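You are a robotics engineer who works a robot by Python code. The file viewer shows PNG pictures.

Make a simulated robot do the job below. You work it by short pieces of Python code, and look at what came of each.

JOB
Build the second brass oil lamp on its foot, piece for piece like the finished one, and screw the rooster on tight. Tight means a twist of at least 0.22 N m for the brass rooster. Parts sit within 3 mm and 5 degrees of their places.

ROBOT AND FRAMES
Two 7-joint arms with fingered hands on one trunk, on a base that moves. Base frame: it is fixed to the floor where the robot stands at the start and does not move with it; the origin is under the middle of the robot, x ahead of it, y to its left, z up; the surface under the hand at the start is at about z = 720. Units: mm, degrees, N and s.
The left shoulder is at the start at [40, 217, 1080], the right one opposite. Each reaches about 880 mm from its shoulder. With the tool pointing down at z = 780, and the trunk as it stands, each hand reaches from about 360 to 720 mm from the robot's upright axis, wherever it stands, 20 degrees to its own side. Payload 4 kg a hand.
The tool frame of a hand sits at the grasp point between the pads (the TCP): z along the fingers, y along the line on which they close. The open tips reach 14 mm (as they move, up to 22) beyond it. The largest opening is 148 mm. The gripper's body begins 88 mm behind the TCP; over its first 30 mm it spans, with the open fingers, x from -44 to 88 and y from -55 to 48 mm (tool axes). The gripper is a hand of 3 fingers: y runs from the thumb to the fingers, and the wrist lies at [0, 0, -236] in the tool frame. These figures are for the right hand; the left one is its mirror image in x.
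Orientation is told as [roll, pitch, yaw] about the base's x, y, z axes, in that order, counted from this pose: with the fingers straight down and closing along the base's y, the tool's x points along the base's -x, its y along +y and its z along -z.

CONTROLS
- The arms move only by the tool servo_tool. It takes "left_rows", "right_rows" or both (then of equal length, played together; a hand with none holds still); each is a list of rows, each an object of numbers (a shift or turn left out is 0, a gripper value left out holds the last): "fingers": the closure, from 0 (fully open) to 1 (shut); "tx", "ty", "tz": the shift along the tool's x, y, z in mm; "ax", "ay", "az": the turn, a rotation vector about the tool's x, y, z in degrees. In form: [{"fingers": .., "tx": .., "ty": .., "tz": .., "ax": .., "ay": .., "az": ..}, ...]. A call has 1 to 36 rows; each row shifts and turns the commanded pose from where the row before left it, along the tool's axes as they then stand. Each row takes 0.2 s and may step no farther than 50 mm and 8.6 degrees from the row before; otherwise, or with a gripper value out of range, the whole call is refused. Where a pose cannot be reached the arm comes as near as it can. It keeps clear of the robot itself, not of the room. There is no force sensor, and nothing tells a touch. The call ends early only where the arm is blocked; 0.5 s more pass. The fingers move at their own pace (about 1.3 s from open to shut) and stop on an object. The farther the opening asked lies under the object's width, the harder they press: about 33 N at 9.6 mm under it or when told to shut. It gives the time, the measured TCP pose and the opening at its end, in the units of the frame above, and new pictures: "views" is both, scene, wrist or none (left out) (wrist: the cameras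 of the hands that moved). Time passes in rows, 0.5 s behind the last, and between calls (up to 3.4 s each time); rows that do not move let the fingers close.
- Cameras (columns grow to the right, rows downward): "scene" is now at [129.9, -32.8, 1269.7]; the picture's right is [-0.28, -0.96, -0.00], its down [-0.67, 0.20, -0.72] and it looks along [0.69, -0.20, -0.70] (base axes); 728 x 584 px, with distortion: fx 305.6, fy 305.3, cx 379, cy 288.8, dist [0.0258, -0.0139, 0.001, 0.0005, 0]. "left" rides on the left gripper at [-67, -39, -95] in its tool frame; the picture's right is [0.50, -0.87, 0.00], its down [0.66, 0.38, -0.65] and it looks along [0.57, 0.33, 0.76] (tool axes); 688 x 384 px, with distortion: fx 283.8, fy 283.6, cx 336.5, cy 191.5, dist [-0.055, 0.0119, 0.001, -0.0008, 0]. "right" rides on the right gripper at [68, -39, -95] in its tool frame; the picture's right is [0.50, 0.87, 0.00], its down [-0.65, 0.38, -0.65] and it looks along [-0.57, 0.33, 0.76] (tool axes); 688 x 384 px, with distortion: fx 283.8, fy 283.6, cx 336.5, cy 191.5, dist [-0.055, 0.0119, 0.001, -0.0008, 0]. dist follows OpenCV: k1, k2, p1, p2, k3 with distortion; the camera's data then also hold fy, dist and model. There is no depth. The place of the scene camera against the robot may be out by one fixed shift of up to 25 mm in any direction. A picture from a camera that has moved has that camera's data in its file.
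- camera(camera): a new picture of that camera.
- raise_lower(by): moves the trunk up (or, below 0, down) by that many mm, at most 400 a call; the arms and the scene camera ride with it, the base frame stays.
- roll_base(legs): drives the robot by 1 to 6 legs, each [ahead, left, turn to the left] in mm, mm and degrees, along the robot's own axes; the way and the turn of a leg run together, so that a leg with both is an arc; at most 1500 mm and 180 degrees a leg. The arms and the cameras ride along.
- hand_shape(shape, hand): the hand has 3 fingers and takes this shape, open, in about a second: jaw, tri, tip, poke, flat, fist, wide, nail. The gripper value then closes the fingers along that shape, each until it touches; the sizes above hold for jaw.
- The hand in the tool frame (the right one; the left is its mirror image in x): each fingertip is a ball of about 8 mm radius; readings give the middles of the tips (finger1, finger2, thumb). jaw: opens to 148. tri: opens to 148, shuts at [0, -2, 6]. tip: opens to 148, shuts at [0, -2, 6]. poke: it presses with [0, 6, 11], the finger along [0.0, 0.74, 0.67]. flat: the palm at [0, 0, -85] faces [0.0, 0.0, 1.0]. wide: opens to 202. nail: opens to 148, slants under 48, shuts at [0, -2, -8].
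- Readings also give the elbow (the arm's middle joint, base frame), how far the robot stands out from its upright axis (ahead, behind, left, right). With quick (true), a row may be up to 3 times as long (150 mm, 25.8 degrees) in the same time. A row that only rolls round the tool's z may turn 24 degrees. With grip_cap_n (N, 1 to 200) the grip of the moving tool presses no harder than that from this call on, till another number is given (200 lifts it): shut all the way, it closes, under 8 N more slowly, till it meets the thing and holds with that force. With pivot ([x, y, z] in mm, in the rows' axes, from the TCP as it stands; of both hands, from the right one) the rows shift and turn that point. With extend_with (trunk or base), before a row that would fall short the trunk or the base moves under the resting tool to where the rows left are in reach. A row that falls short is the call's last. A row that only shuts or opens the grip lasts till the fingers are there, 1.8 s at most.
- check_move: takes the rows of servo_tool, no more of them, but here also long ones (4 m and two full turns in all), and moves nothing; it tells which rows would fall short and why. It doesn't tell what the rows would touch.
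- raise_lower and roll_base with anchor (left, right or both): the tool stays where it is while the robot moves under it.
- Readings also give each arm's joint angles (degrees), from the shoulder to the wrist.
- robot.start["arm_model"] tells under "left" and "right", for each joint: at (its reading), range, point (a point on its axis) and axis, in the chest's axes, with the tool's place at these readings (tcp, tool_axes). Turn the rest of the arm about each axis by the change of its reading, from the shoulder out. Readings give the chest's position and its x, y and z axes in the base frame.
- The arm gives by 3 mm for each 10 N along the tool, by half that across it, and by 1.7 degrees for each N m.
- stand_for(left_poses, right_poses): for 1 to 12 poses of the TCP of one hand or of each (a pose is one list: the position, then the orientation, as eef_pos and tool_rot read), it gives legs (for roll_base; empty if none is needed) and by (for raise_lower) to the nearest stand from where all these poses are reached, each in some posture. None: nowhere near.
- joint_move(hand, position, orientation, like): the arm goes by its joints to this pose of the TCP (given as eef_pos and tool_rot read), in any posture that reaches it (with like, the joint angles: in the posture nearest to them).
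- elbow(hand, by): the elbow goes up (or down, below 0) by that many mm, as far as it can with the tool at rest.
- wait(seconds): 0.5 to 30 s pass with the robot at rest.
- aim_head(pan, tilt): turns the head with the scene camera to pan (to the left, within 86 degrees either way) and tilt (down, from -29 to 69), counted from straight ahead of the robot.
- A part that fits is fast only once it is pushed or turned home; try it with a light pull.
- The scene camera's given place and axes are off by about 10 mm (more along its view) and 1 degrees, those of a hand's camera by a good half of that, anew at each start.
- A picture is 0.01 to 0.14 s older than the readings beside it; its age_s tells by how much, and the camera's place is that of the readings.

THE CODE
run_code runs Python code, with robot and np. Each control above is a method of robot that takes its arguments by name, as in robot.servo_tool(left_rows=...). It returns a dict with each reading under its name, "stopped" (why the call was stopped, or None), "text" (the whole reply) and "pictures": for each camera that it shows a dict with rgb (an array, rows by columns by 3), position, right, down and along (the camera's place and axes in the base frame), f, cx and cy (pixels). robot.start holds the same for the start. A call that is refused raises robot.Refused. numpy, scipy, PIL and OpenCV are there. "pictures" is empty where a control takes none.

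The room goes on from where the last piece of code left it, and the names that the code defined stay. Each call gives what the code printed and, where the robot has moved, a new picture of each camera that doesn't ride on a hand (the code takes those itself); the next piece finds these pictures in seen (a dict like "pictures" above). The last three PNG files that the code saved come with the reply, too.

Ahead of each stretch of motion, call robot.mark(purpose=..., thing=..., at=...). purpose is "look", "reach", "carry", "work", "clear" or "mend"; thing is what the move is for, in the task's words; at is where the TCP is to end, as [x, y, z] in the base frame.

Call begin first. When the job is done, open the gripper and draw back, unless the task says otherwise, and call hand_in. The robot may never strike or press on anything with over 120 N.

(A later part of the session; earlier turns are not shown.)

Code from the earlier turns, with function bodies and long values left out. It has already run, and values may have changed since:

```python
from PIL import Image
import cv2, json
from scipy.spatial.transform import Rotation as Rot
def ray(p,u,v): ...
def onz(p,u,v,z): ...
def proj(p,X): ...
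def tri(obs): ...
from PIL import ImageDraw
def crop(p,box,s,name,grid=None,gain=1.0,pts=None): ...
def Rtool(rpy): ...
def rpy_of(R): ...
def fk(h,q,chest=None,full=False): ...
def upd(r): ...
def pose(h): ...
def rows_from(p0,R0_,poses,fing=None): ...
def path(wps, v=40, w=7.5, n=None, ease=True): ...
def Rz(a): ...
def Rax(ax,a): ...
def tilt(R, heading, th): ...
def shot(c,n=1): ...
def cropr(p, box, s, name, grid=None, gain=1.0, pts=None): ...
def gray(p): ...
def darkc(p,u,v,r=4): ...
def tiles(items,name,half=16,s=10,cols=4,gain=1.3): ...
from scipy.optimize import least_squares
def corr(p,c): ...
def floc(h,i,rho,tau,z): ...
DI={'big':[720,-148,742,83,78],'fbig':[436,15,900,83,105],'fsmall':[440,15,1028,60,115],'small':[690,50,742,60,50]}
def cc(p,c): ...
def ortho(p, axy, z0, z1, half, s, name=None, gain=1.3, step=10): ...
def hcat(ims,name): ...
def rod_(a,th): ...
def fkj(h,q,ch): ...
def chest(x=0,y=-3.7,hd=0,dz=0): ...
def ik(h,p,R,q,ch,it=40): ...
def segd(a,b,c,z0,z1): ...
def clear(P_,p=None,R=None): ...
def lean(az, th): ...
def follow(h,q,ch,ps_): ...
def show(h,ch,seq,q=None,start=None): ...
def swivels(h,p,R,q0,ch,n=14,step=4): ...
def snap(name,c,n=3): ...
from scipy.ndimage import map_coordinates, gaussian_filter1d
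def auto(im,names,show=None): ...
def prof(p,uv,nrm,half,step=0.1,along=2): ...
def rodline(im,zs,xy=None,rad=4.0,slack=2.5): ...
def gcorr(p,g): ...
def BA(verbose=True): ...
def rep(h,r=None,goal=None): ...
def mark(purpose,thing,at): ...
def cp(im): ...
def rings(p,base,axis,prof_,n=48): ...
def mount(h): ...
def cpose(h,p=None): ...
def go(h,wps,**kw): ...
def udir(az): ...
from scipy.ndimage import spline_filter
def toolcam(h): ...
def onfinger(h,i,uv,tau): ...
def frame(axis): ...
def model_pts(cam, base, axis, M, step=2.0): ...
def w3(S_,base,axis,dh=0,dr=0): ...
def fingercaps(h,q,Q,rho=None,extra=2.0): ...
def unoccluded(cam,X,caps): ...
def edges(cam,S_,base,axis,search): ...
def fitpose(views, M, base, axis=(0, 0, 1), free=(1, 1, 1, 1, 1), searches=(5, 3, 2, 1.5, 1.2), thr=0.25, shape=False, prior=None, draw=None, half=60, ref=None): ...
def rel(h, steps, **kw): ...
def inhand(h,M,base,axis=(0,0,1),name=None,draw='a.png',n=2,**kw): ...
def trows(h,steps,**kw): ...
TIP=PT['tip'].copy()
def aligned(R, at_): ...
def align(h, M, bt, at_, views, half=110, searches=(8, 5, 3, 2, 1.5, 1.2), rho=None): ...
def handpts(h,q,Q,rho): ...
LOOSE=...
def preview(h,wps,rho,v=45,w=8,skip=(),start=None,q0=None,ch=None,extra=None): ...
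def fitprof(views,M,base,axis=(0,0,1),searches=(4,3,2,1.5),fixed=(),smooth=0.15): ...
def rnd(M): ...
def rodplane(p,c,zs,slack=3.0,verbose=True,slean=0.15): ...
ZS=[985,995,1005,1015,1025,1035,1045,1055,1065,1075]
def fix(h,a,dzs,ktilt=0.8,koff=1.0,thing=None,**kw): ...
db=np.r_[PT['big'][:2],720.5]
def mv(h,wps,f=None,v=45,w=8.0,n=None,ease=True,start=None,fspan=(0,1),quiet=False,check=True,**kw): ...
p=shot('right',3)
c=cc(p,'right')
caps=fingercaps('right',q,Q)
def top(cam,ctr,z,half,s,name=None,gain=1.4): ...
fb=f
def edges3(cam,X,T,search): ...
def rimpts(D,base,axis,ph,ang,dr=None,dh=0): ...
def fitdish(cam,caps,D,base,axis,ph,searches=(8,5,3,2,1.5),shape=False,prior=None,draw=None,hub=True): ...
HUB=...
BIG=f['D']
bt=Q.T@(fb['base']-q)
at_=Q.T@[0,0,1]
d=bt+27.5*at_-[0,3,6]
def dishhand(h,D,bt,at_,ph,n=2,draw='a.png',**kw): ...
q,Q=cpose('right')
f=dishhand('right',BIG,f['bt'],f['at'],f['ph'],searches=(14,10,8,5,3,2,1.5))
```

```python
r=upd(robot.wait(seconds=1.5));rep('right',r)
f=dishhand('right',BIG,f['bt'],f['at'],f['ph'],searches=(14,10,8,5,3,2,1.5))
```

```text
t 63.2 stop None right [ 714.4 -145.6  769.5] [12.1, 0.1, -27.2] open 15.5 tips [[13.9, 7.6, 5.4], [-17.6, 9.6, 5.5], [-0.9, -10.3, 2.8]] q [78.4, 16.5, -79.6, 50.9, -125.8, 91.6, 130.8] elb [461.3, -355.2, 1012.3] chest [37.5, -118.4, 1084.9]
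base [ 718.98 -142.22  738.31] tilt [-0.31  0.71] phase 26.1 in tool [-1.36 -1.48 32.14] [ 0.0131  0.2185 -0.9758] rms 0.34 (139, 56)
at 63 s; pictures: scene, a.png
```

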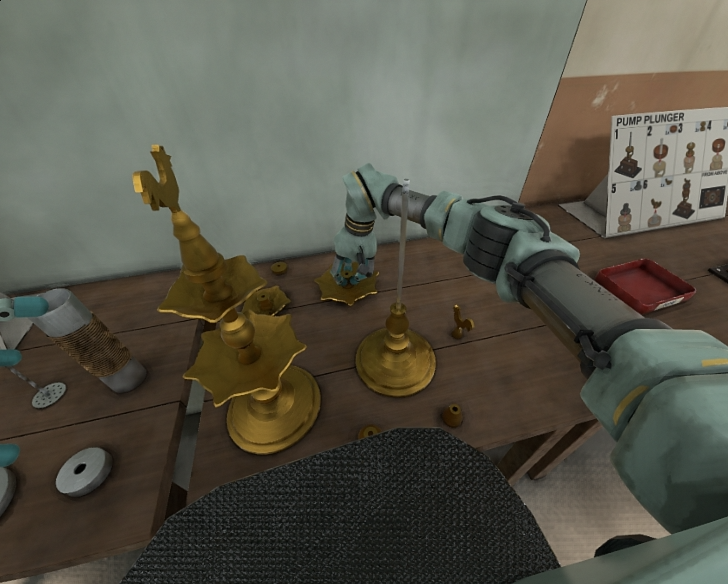

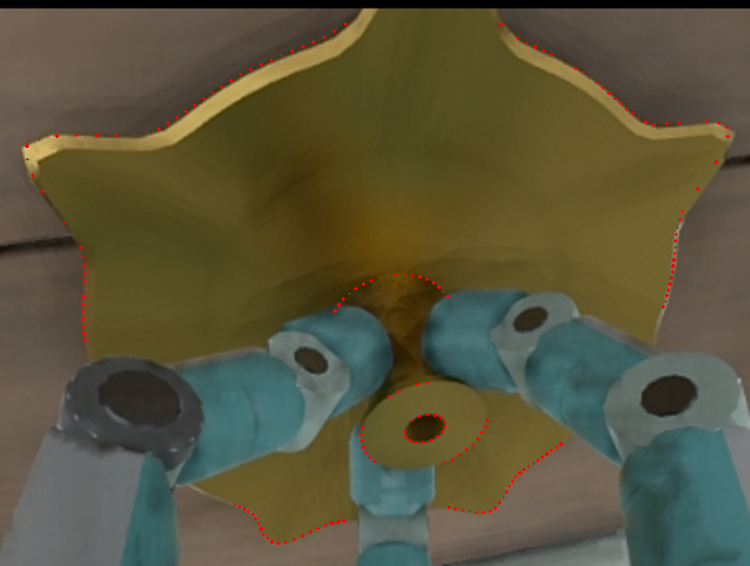

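```python
bt,at_,ph=f['bt'],f['at'],f['ph'];q,Q=f['pose'];print(DI['fbig'][4]-360/7,DI['fsmall'][4])
dy=DI['fbig'][4]-360/7-ph-0.5
Rg=aligned(Rz(dy)@Q,at_);pt=TIP+[0,0,13]-Rg@bt;print(pt)
wps=[([695,-165,900],Rz(6)@Q),([650,-195,1090],Rz(18)@Q),([595,-212,1155],Rz(26)@Q),(pt,Rg)]
ex=[(bt+at_*12+75*np.array([np.cos(t),np.sin(t)*.978,np.sin(t)*.21]),10) for t in np.linspace(0,6.28,24)]+[(bt+at_*8+40*np.array([np.cos(t),np.sin(t)*.978,np.sin(t)*.21]),8) for t in np.linspace(0,6.28,12)]
preview('right',wps,17,v=36,extra=ex,skip=['big']);
```

```text
59.272338763298094 120.0965263636137
[ 497.87156806 -226.11017939 1148.177583  ]
0 [ 713. -149.  787.] hand {} low 755 arm {'rod': 50} q [  80   17  -80   52 -125   94  130] e0
1 [ 708. -154.  822.] hand {} low 789 arm {'rod': 56} q [  83   19  -80   56 -124   97  128] e0
2 [ 703. -158.  856.] hand {} low 823 arm {'rod': 61} q [  87   21  -81   58 -123  101  127] e0
3 [ 697. -163.  890.] hand {} low 858 arm {'rod': 63} q [  90   22  -81   60 -122  104  125] e0
4 [ 691. -169.  924.] hand {} low 892 arm {'rod': 69} q [  93   23  -82   61 -121  108  122] e0
5 [ 685. -173.  958.] hand {} low 926 arm {} q [  97   24  -82   61 -120  111  118] e0
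6 [ 678. -178.  992.] hand {} low 960 arm {} q [ 101   24  -83   61 -119  115  114] e0
7 [ 671. -183. 1026.] hand {} low 994 arm {} q [ 105   24  -84   60 -117  119  110] e0
8 [ 661. -189. 1059.] hand {} low 1027 arm {} q [ 109   24  -86   58 -116  122  105] e0
9 [ 649. -195. 1091.] hand {} low 1059 arm {} q [ 113   24  -87   58 -115  126  101] e0
10 [ 633. -201. 1122.] hand {} low 1090 arm {} q [ 117   25  -89   57 -114  130   96] e0
11 [ 612. -208. 1148.] hand {'rod': 35} low 1116 arm {} q [ 120   26  -90   60 -113  134   92] e0
12 [ 579. -215. 1155.] hand {'rod': 24} low 1123 arm {} q [ 121   30  -88   69 -112  135   95] e0
13 [ 544. -221. 1154.] hand {'rod': 20} low 1121 arm {} q [ 121   34  -84   78 -110  135   99] e0
14 [ 510. -225. 1150.] hand {'rod': 27} low 1117 arm {} q [ 120   37  -81   87 -108  135  103] e0
15 [ 498. -226. 1148.] hand {'rod': 31} low 1115 arm {} q [ 120   38  -80   90 -107  135  105] e0
at 63 s; pictures: none, as the robot has not moved
```

```python
mark('carry','the big brass dish',pt)
r=go('right',wps,v=36);del LOOSE['big']
def dishalign(h,D,bt,at_,ph,zs=ZS,rodx=None):
    f=dishhand(h,D,bt,at_,ph,n=3,draw='_v.png',searches=(14,10,8,5,3,2,1.5));im1=Image.open('_v.png').copy();q,Q=f['pose']
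    s=shot('scene',4);P0,ax,n,cam=rodplane(s,'scene',zs)
    g=fitdish(cam,fingercaps(h,q,Q),D,f['base'],f['axis'],f['ph'],searches=(8,6,4,3,2,1.5),prior=np.array([2,2,2,1.5,1.5]),draw='_v.png');hcat([im1,Image.open('_v.png')],'a.png')
    lat=(g['base']-P0)@n;q2,Q2=pose(h);b2=q2+Q2@f['bt']
    print('  scene base',g['base'].round(2),'tilt',np.degrees(g['axis'][:2]).round(2),'ph %.1f'%g['ph'],'lat %.2f lat tilt %.2f'%(lat,np.degrees(g['axis']@n)),'n',n.round(2),g['n'],'| by reading',b2.round(2))
    m=np.array([n[1],-n[0]]);kin=(f['base'][:2]+b2[:2])/2-(RODK[h] if rodx is None else rodx)
    f['off']=n[:2]*lat+m*(kin@m);f['tilt']=np.degrees(f['axis'][:2]);f['s']=s;print('  kin',kin.round(2),'offset',f['off'].round(2));return f
RODK={'right':np.array([498.7,-219.6])}
a=dishalign('right',BIG,bt,at_,ph+dy,zs=[985,995,1005,1015,1025,1035,1045])
```

```text
t 67.7 stop None right [ 495.7 -226.4 1145.3] [12.6, 0.6, 5.6] open 15.6 tips [[13.6, 7.6, 5.6], [-17.6, 9.6, 5.5], [-0.9, -10.3, 2.8]] q [120.2, 38.9, -80.3, 91.7, -105.9, 132.8, 107.1] elb [385.8, -496.7, 1240.2] chest [35.9, -118.9, 1085.6]
  cam-pose [ 495.3 -225.6 1145.5] err [-2.6  0.5 -2.7] [-0.02 -0.06 -0.04]
base [ 495.88 -219.   1113.57] tilt [-0.59 -0.84] phase 59.6 in tool [-1.65 -0.6  32.55] [ 0.0238  0.2048 -0.9785] rms 0.21 (125, 52)
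  rod scene at tip [ 498.22 -220.6 ] lean 0.00 res [ 0.07 -0.29  0.    1.19 -0.21  0.14  0.  ]
  scene base [ 496.81 -219.73 1113.87] tilt [-0.69 -0.21] ph 59.6 lat 0.49 lat tilt -0.38 n [ 0.25  0.97 -0.  ] (197, 46) | by reading [ 496.37 -219.78 1113.39]
  kin [-2.57  0.21] offset [-2.34  1.11]
at 68 s; pictures: scene, _v.png, a.png
```

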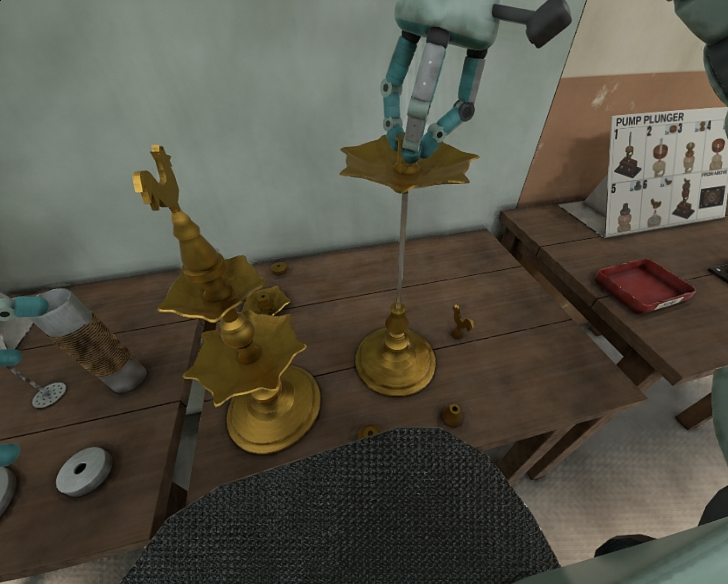

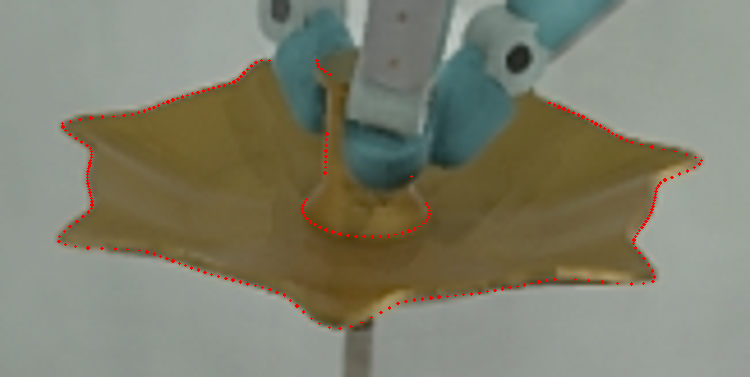

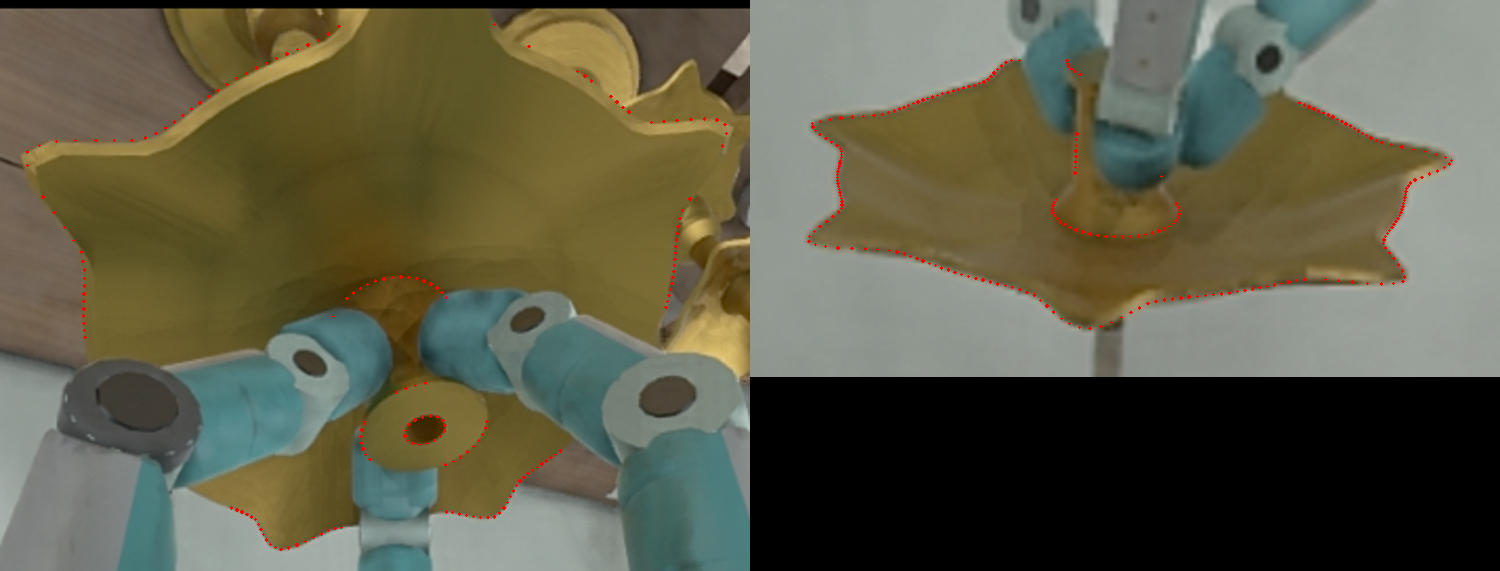

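```python
a['tilt']=np.array([-.6,-.5])
fix('right',a,[-6],thing='the big brass dish',koff=0.9)
a=dishalign('right',BIG,a['bt'],a['at'],a['ph'],zs=[985,995,1005,1015,1025,1035,1045])
```

```text
t 68.5 stop None right [ 498.2 -225.9 1140.4] [12.5, 1.4, 5.7] open 15.6 tips [[12.8, 8.2, 5.1], [-17.6, 9.6, 5.5], [-0.9, -10.3, 2.8]] q [119.6, 38.9, -80.7, 91.5, -105.9, 132.6, 106.9] elb [389.3, -501.3, 1239.9] chest [36.0, -119.0, 1085.6]
base [ 497.76 -219.15 1108.3 ] tilt [ 0.32 -0.75] phase 58.6 in tool [-1.67 -0.66 32.51] [ 0.0181  0.2033 -0.9789] rms 0.21 (122, 52)
  rod scene at tip [ 498.2  -220.68] lean 0.00 res [-0.29  0.    0.14 -0.63 -0.21  0.14  0.07]
  scene base [ 498.99 -220.41 1108.12] tilt [ 0.21 -0.31] ph 58.6 lat 0.45 lat tilt -0.25 n [ 0.25  0.97 -0.  ] (199, 44) | by reading [ 498.45 -219.45 1108.49]
  kin [-0.6  0.3] offset [-0.52  0.6 ]
at 69 s; pictures: scene, _v.png, a.png
```

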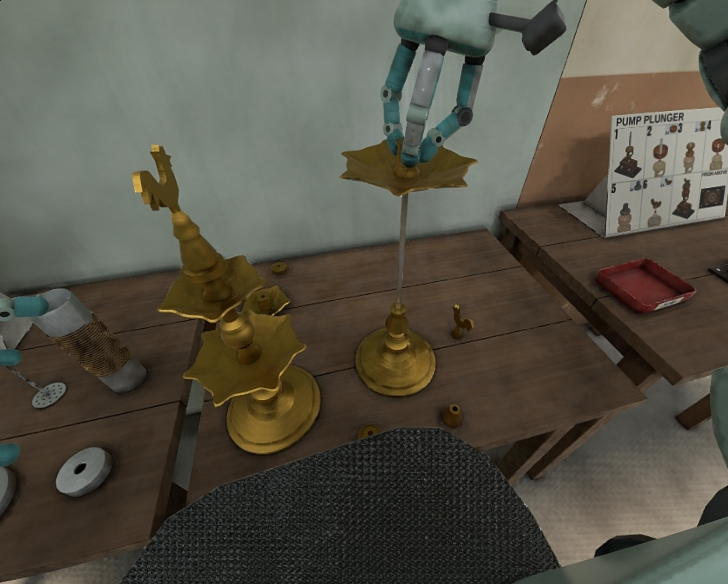

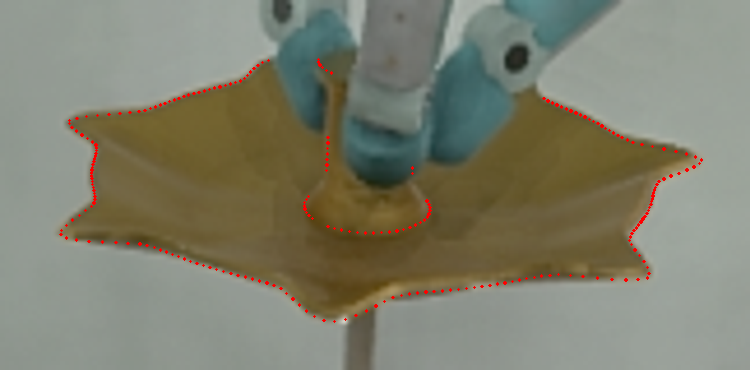

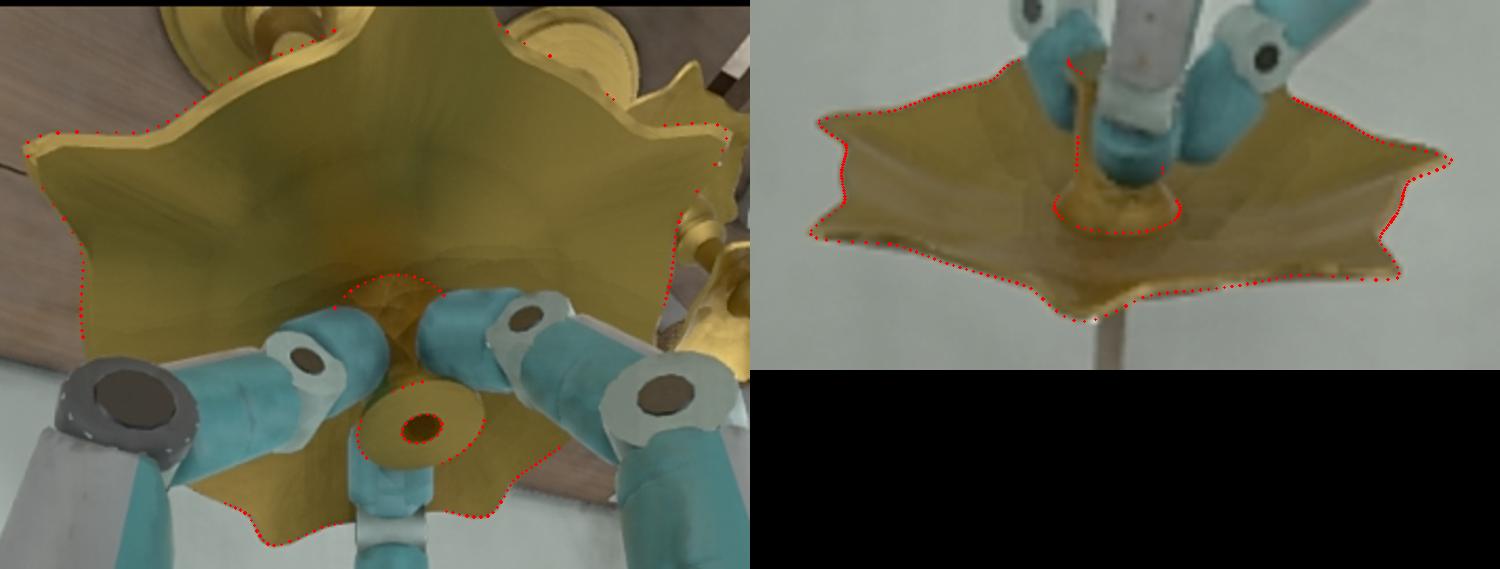

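```python
a['off']=np.array([0.0,0.4])
fix('right',a,[-3,-3,-4,-5],ktilt=0,thing='the big brass dish')
a=dishalign('right',BIG,a['bt'],a['at'],a['ph'],zs=[975,985,995,1005,1015,1025])
```

```text
t 69.7 stop None right [ 499.1 -227.5 1125.8] [12.5, 1.2, 5.6] open 15.6 tips [[12.8, 8.2, 5.1], [-17.9, 9.3, 4.8], [-0.9, -10.3, 2.8]] q [117.7, 39.7, -80.0, 93.7, -106.0, 131.0, 108.7] elb [390.3, -504.6, 1228.3] chest [36.0, -119.0, 1085.6]
base [ 500.06 -221.18 1094.48] tilt [ 0.56 -1.07] phase 56.8 in tool [-1.9  -0.5  32.68] [ 0.0133  0.1979 -0.9801] rms 0.23 (123, 52)
  rod scene at tip [ 498.18 -220.77] lean 0.02 res [-0.41 -0.11  0.11  0.17  1.49 -0.05]
  scene base [ 499.96 -220.7  1094.66] tilt [ 0.69 -0.45] ph 56.9 lat 0.51 lat tilt -0.29 n [ 0.25  0.97 -0.  ] (198, 49) | by reading [ 499.69 -220.82 1093.75]
  kin [ 1.17 -1.4 ] offset [1.56 0.13]
at 70 s; pictures: scene, _v.png, a.png
```

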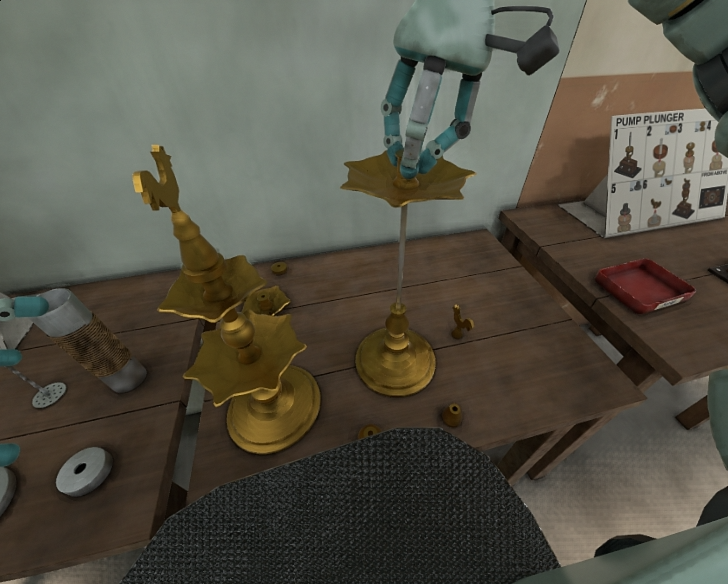

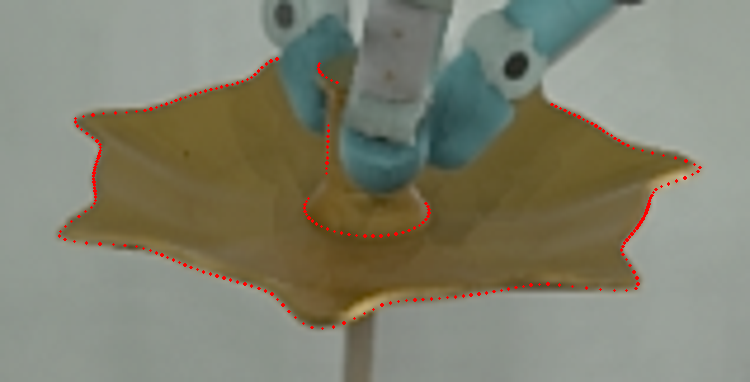

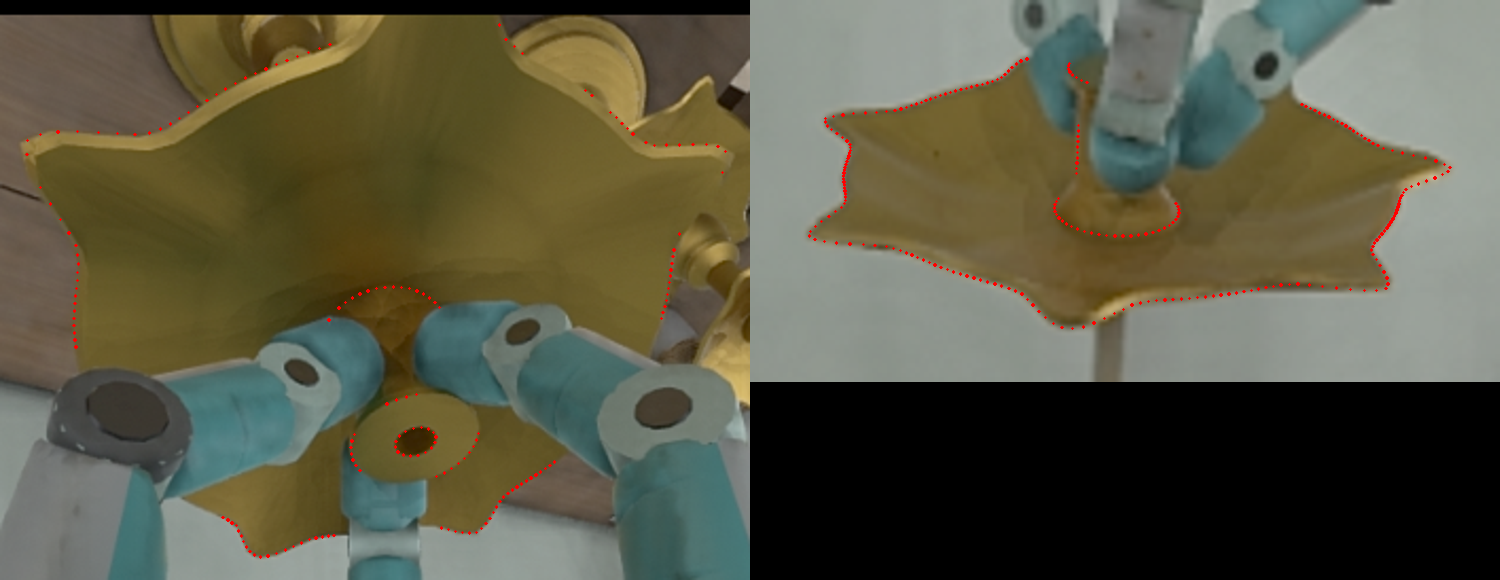

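```python
a['off']=np.array([1.0,0.0])
fix('right',a,[-8,-14,-16,-12],ktilt=0,thing='the big brass dish')
f=dishhand('right',BIG,a['bt'],a['at'],a['ph'],searches=(14,10,8,5,3,2,1.5))
crop(f['p'],(240,100,440,300),5,'b.png',10,1.3,proj(cc(f['p'],'right'),[TIP]))
s=shot('scene',3);crop(s,(340,130,480,250),7,'c.png',10,1.2,proj(cc(s,'scene'),[TIP]))
```

```text
t 70.9 stop None right [ 497.3 -226.  1075.5] [12.4, 1.2, 5.6] open 15.5 tips [[12.8, 8.2, 5.1], [-17.9, 9.3, 4.8], [-0.4, -10.2, 5.3]] q [110.8, 42.0, -77.9, 100.9, -106.7, 125.2, 114.9] elb [398.6, -514.4, 1191.7] chest [36.2, -119.3, 1085.6]
base [ 497.78 -219.86 1044.43] tilt [ 1.41 -1.28] phase 54.4 in tool [-1.78 -0.81 32.48] [ 3.000e-04  1.917e-01 -9.815e-01] rms 0.32 (127, 53)
at 71 s; pictures: scene, a.png, b.png, c.png
```

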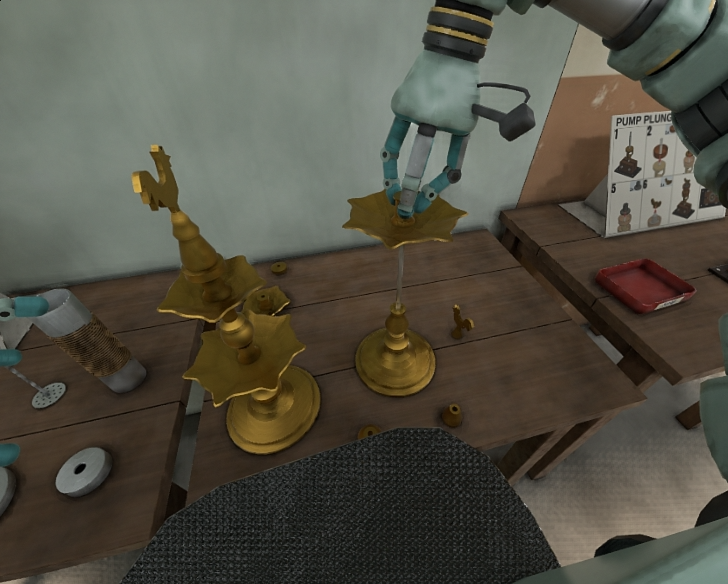

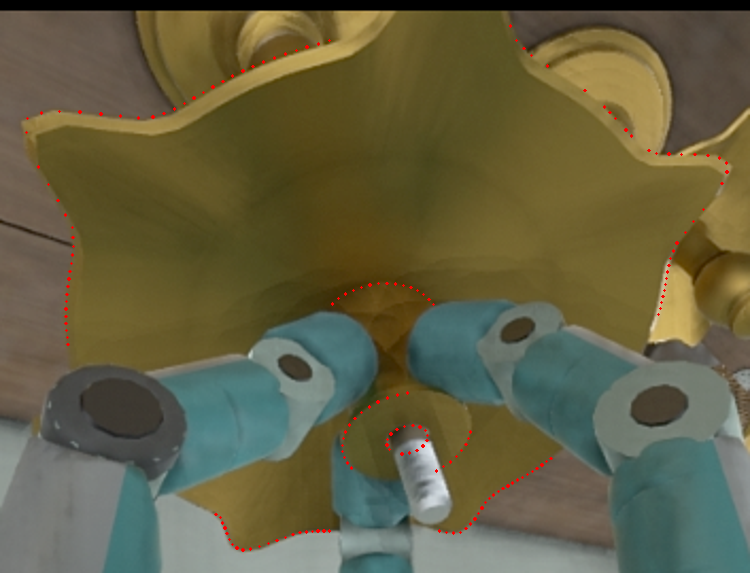

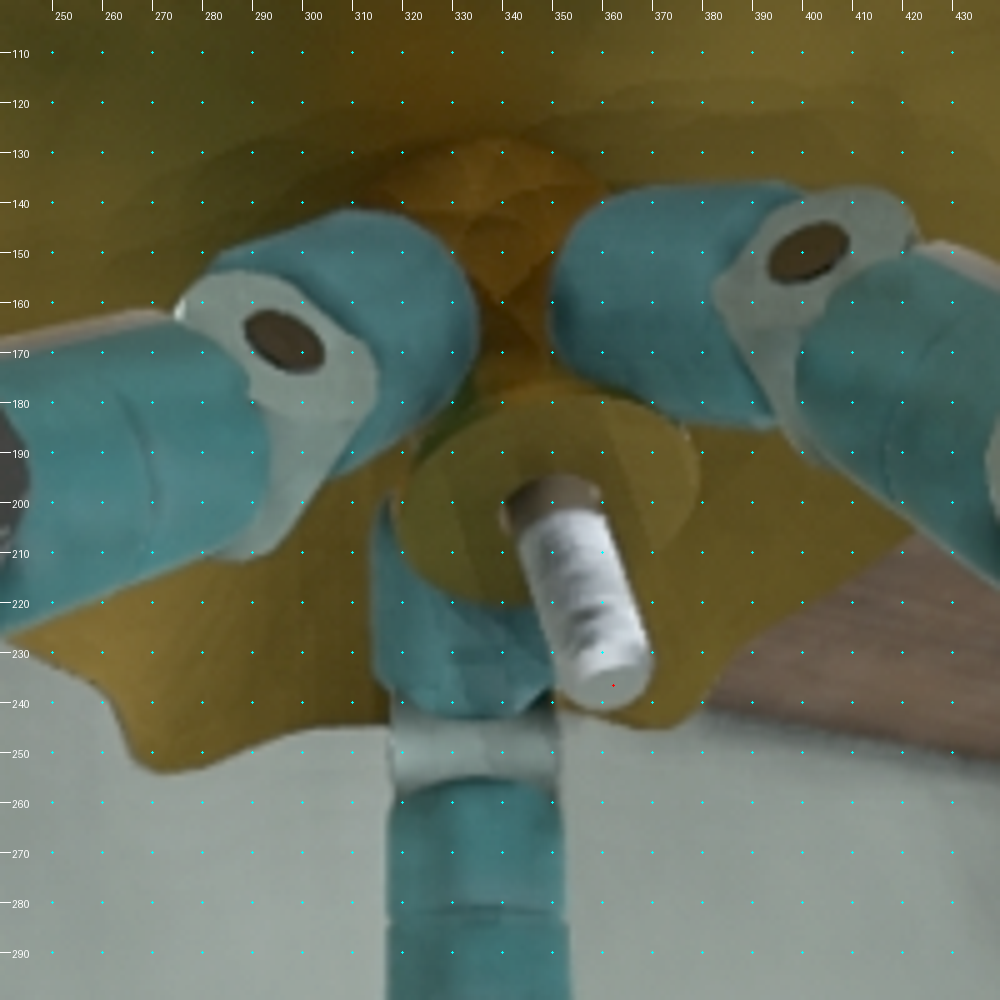

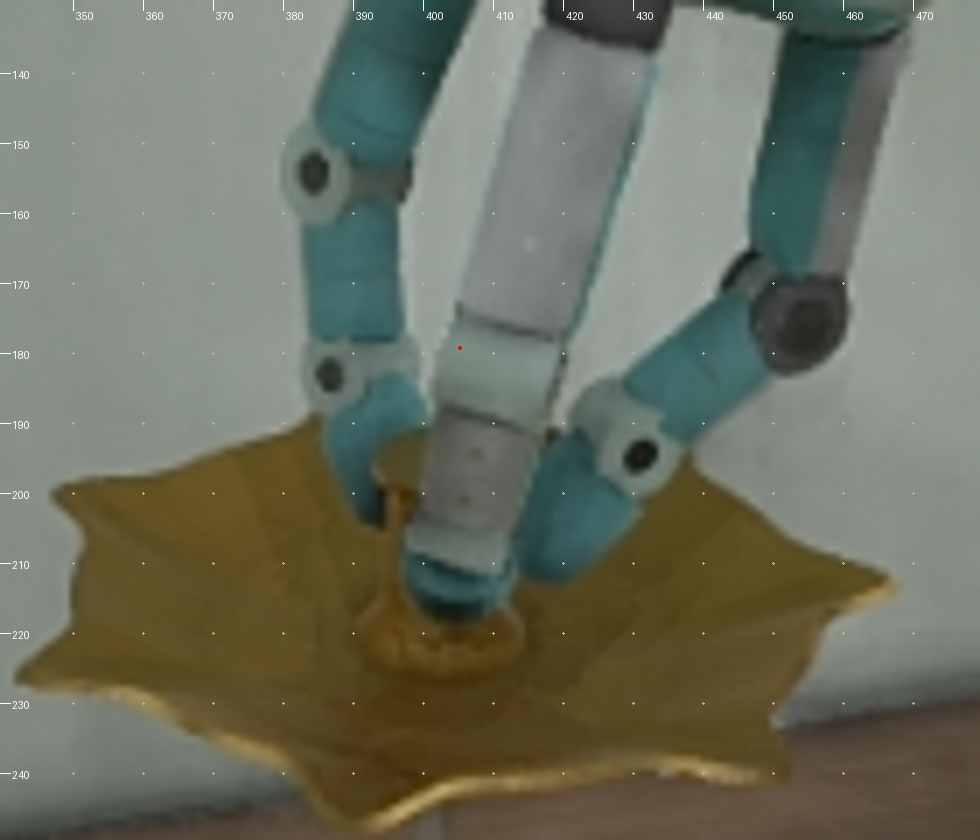

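```python
q,Q=f['pose'];pv=np.array([-1.8,5.5,5]);P0=q+Q@pv;ps=[]
for u in [0.08,0.28,0.52,0.76,0.93,1.0]:
    R=Rz(4*u)@Q@Rot.from_euler('x',-19*u,degrees=True).as_matrix();ps.append((P0+[0,0,-24*u]-R@pv,R))
print((ps[-1][1]@[0,0,1]).round(3),np.degrees(np.arccos(-ps[-1][1][2,2])),(Q@[0,0,1]).round(3))
mark('carry','the big brass dish',ps[-1][0])
rows=rows_from(q,Q,ps);rows[0]['fingers']=1.0
r=upd(robot.servo_tool(right_rows=rows,grip_cap_n=12));rep('right',r)
q,Q=cpose('right');g=dishhand('right',BIG,Q.T@(f['base']+[0,0,-24]-q),Q.T@np.array([0,-.04,1]),f['ph']+4,searches=(20,14,10,8,5,3,2,1.5))
crop(g['p'],(200,60,500,360),4,'b.png',10,1.3,proj(cc(g['p'],'right'),[TIP]))
s=shot('scene',3);crop(s,(340,130,500,270),6,'c.png',10,1.2,proj(cc(s,'scene'),[TIP]))
```

```text
[-0.106  0.511 -0.853] 31.48549201353791 [-0.043  0.213 -0.976]
t 72.5 stop None right [ 497.9 -229.  1051.9] [31.0, 1.2, 9.5] open 15.9 tips [[13.6, 8.8, 6.0], [-18.2, 10.9, 6.1], [-0.6, -9.9, 4.0]] q [96.3, 51.0, -66.3, 103.7, -96.3, 110.7, 113.7] elb [385.4, -561.7, 1122.8] chest [35.8, -119.3, 1085.6]
base [ 498.44 -218.54 1019.88] tilt [-0.04 -2.77] phase 59.3 in tool [-2.71 -7.07 31.05] [ 0.0318  0.4711 -0.8815] rms 0.36 (109, 58)
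at 73 s; pictures: scene, a.png, b.png, c.png
```

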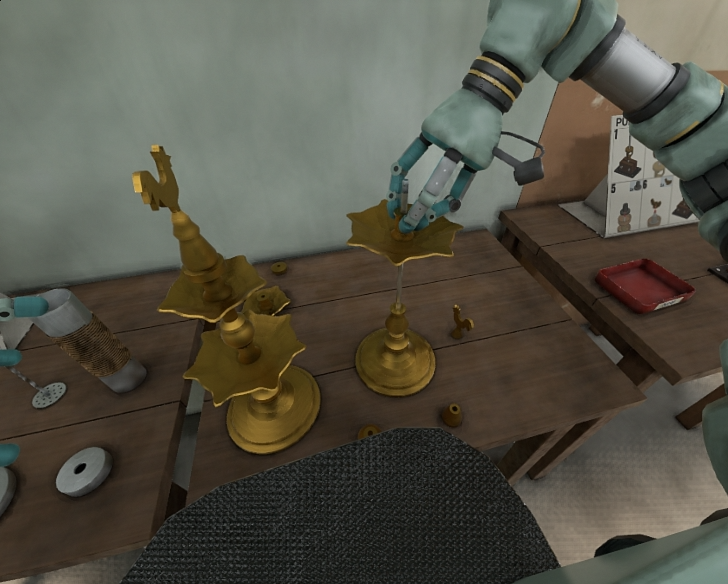

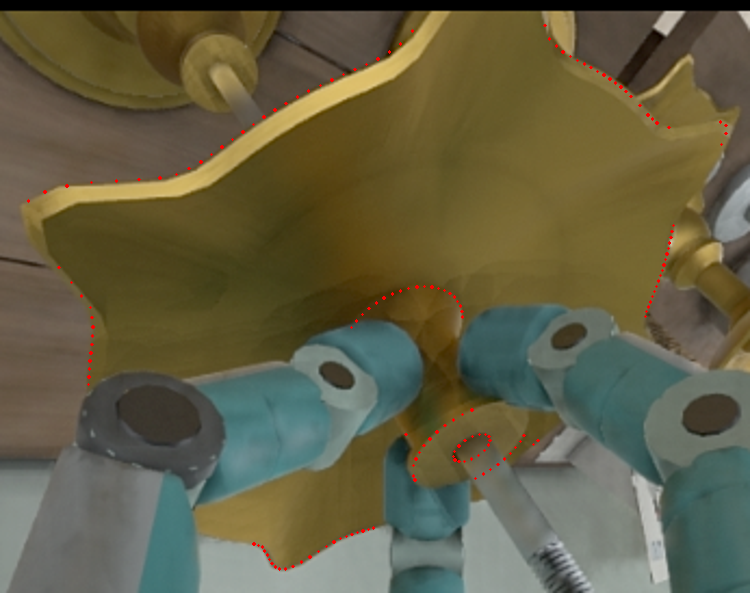

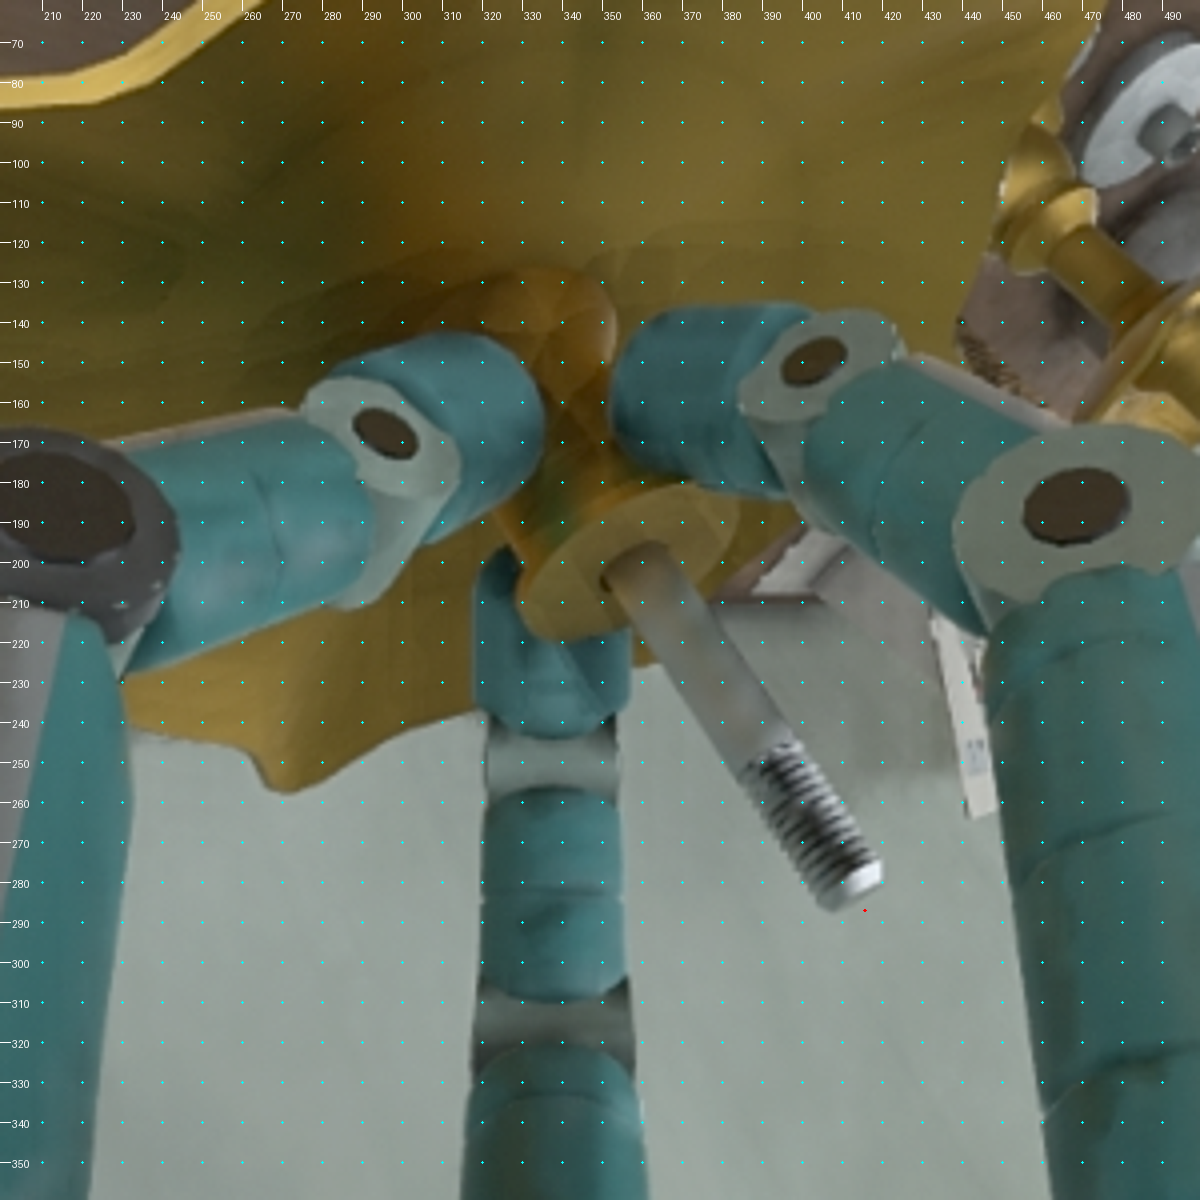

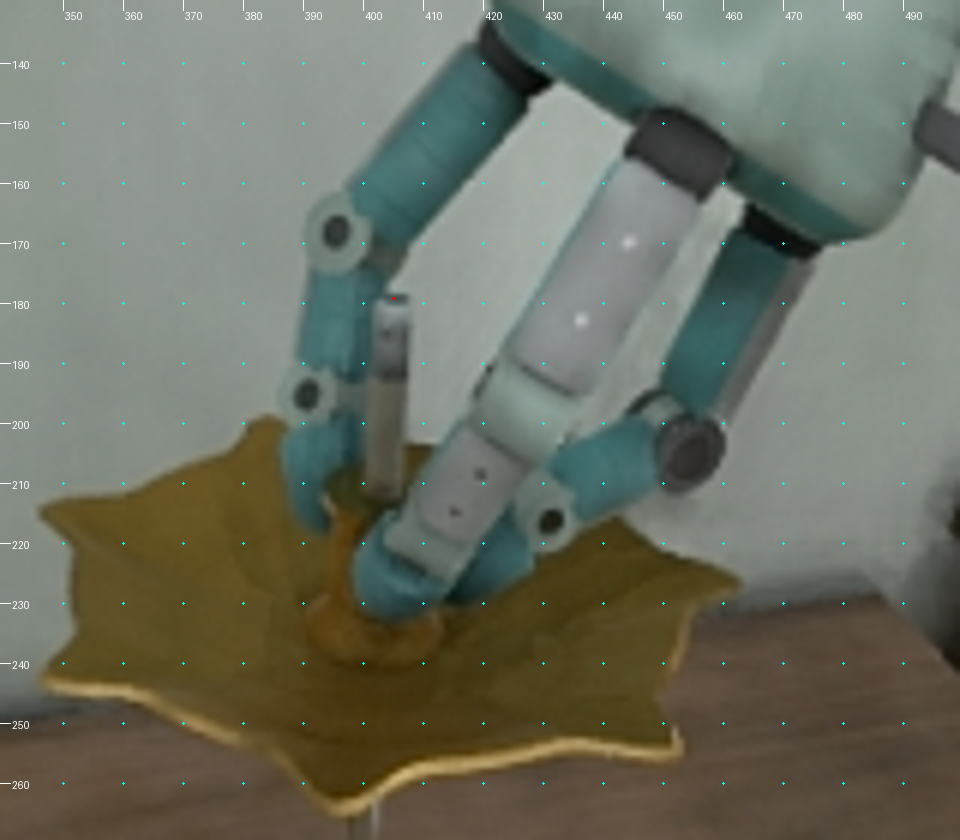

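```python
q,Q=g['pose'];mark('carry','the big brass dish',q+[0,0,-140])
r=rel('right',[([0,0,z],None) for z in(-8,-18,-26,-28,-26,-22,-12)])
g=dishhand('right',BIG,g['bt'],g['at'],g['ph'],searches=(20,14,10,8,5,3,2,1.5))
s=shot('scene',3);crop(s,(330,160,500,400),5,'c.png',10,1.2,proj(cc(s,'scene'),[TIP]))
l=shot('left',3);cropr(l,(200,60,360,260),6,'b.png',10,1.2)
```

```text
t 74.4 stop None right [ 498.8 -229.2  907.8] [31.2, 1.5, 9.5] open 16.0 tips [[13.6, 8.8, 6.0], [-18.2, 10.9, 6.1], [0.4, -10.5, 4.7]] q [78.1, 54.7, -68.4, 111.3, -101.5, 94.2, 116.0] elb [366.5, -579.7, 1047.2] chest [35.7, -120.2, 1085.0]
  cam-pose [ 498.4 -227.3  907. ] moved [   0.3    1.3 -143.2]
base [ 498.73 -217.66  876.29] tilt [ 0.54 -3.22] phase 60.1 in tool [-2.69 -7.75 31.15] [ 0.0246  0.466  -0.8844] rms 0.42 (119, 56)
at 74 s; pictures: scene, a.png, c.png, b.png
```

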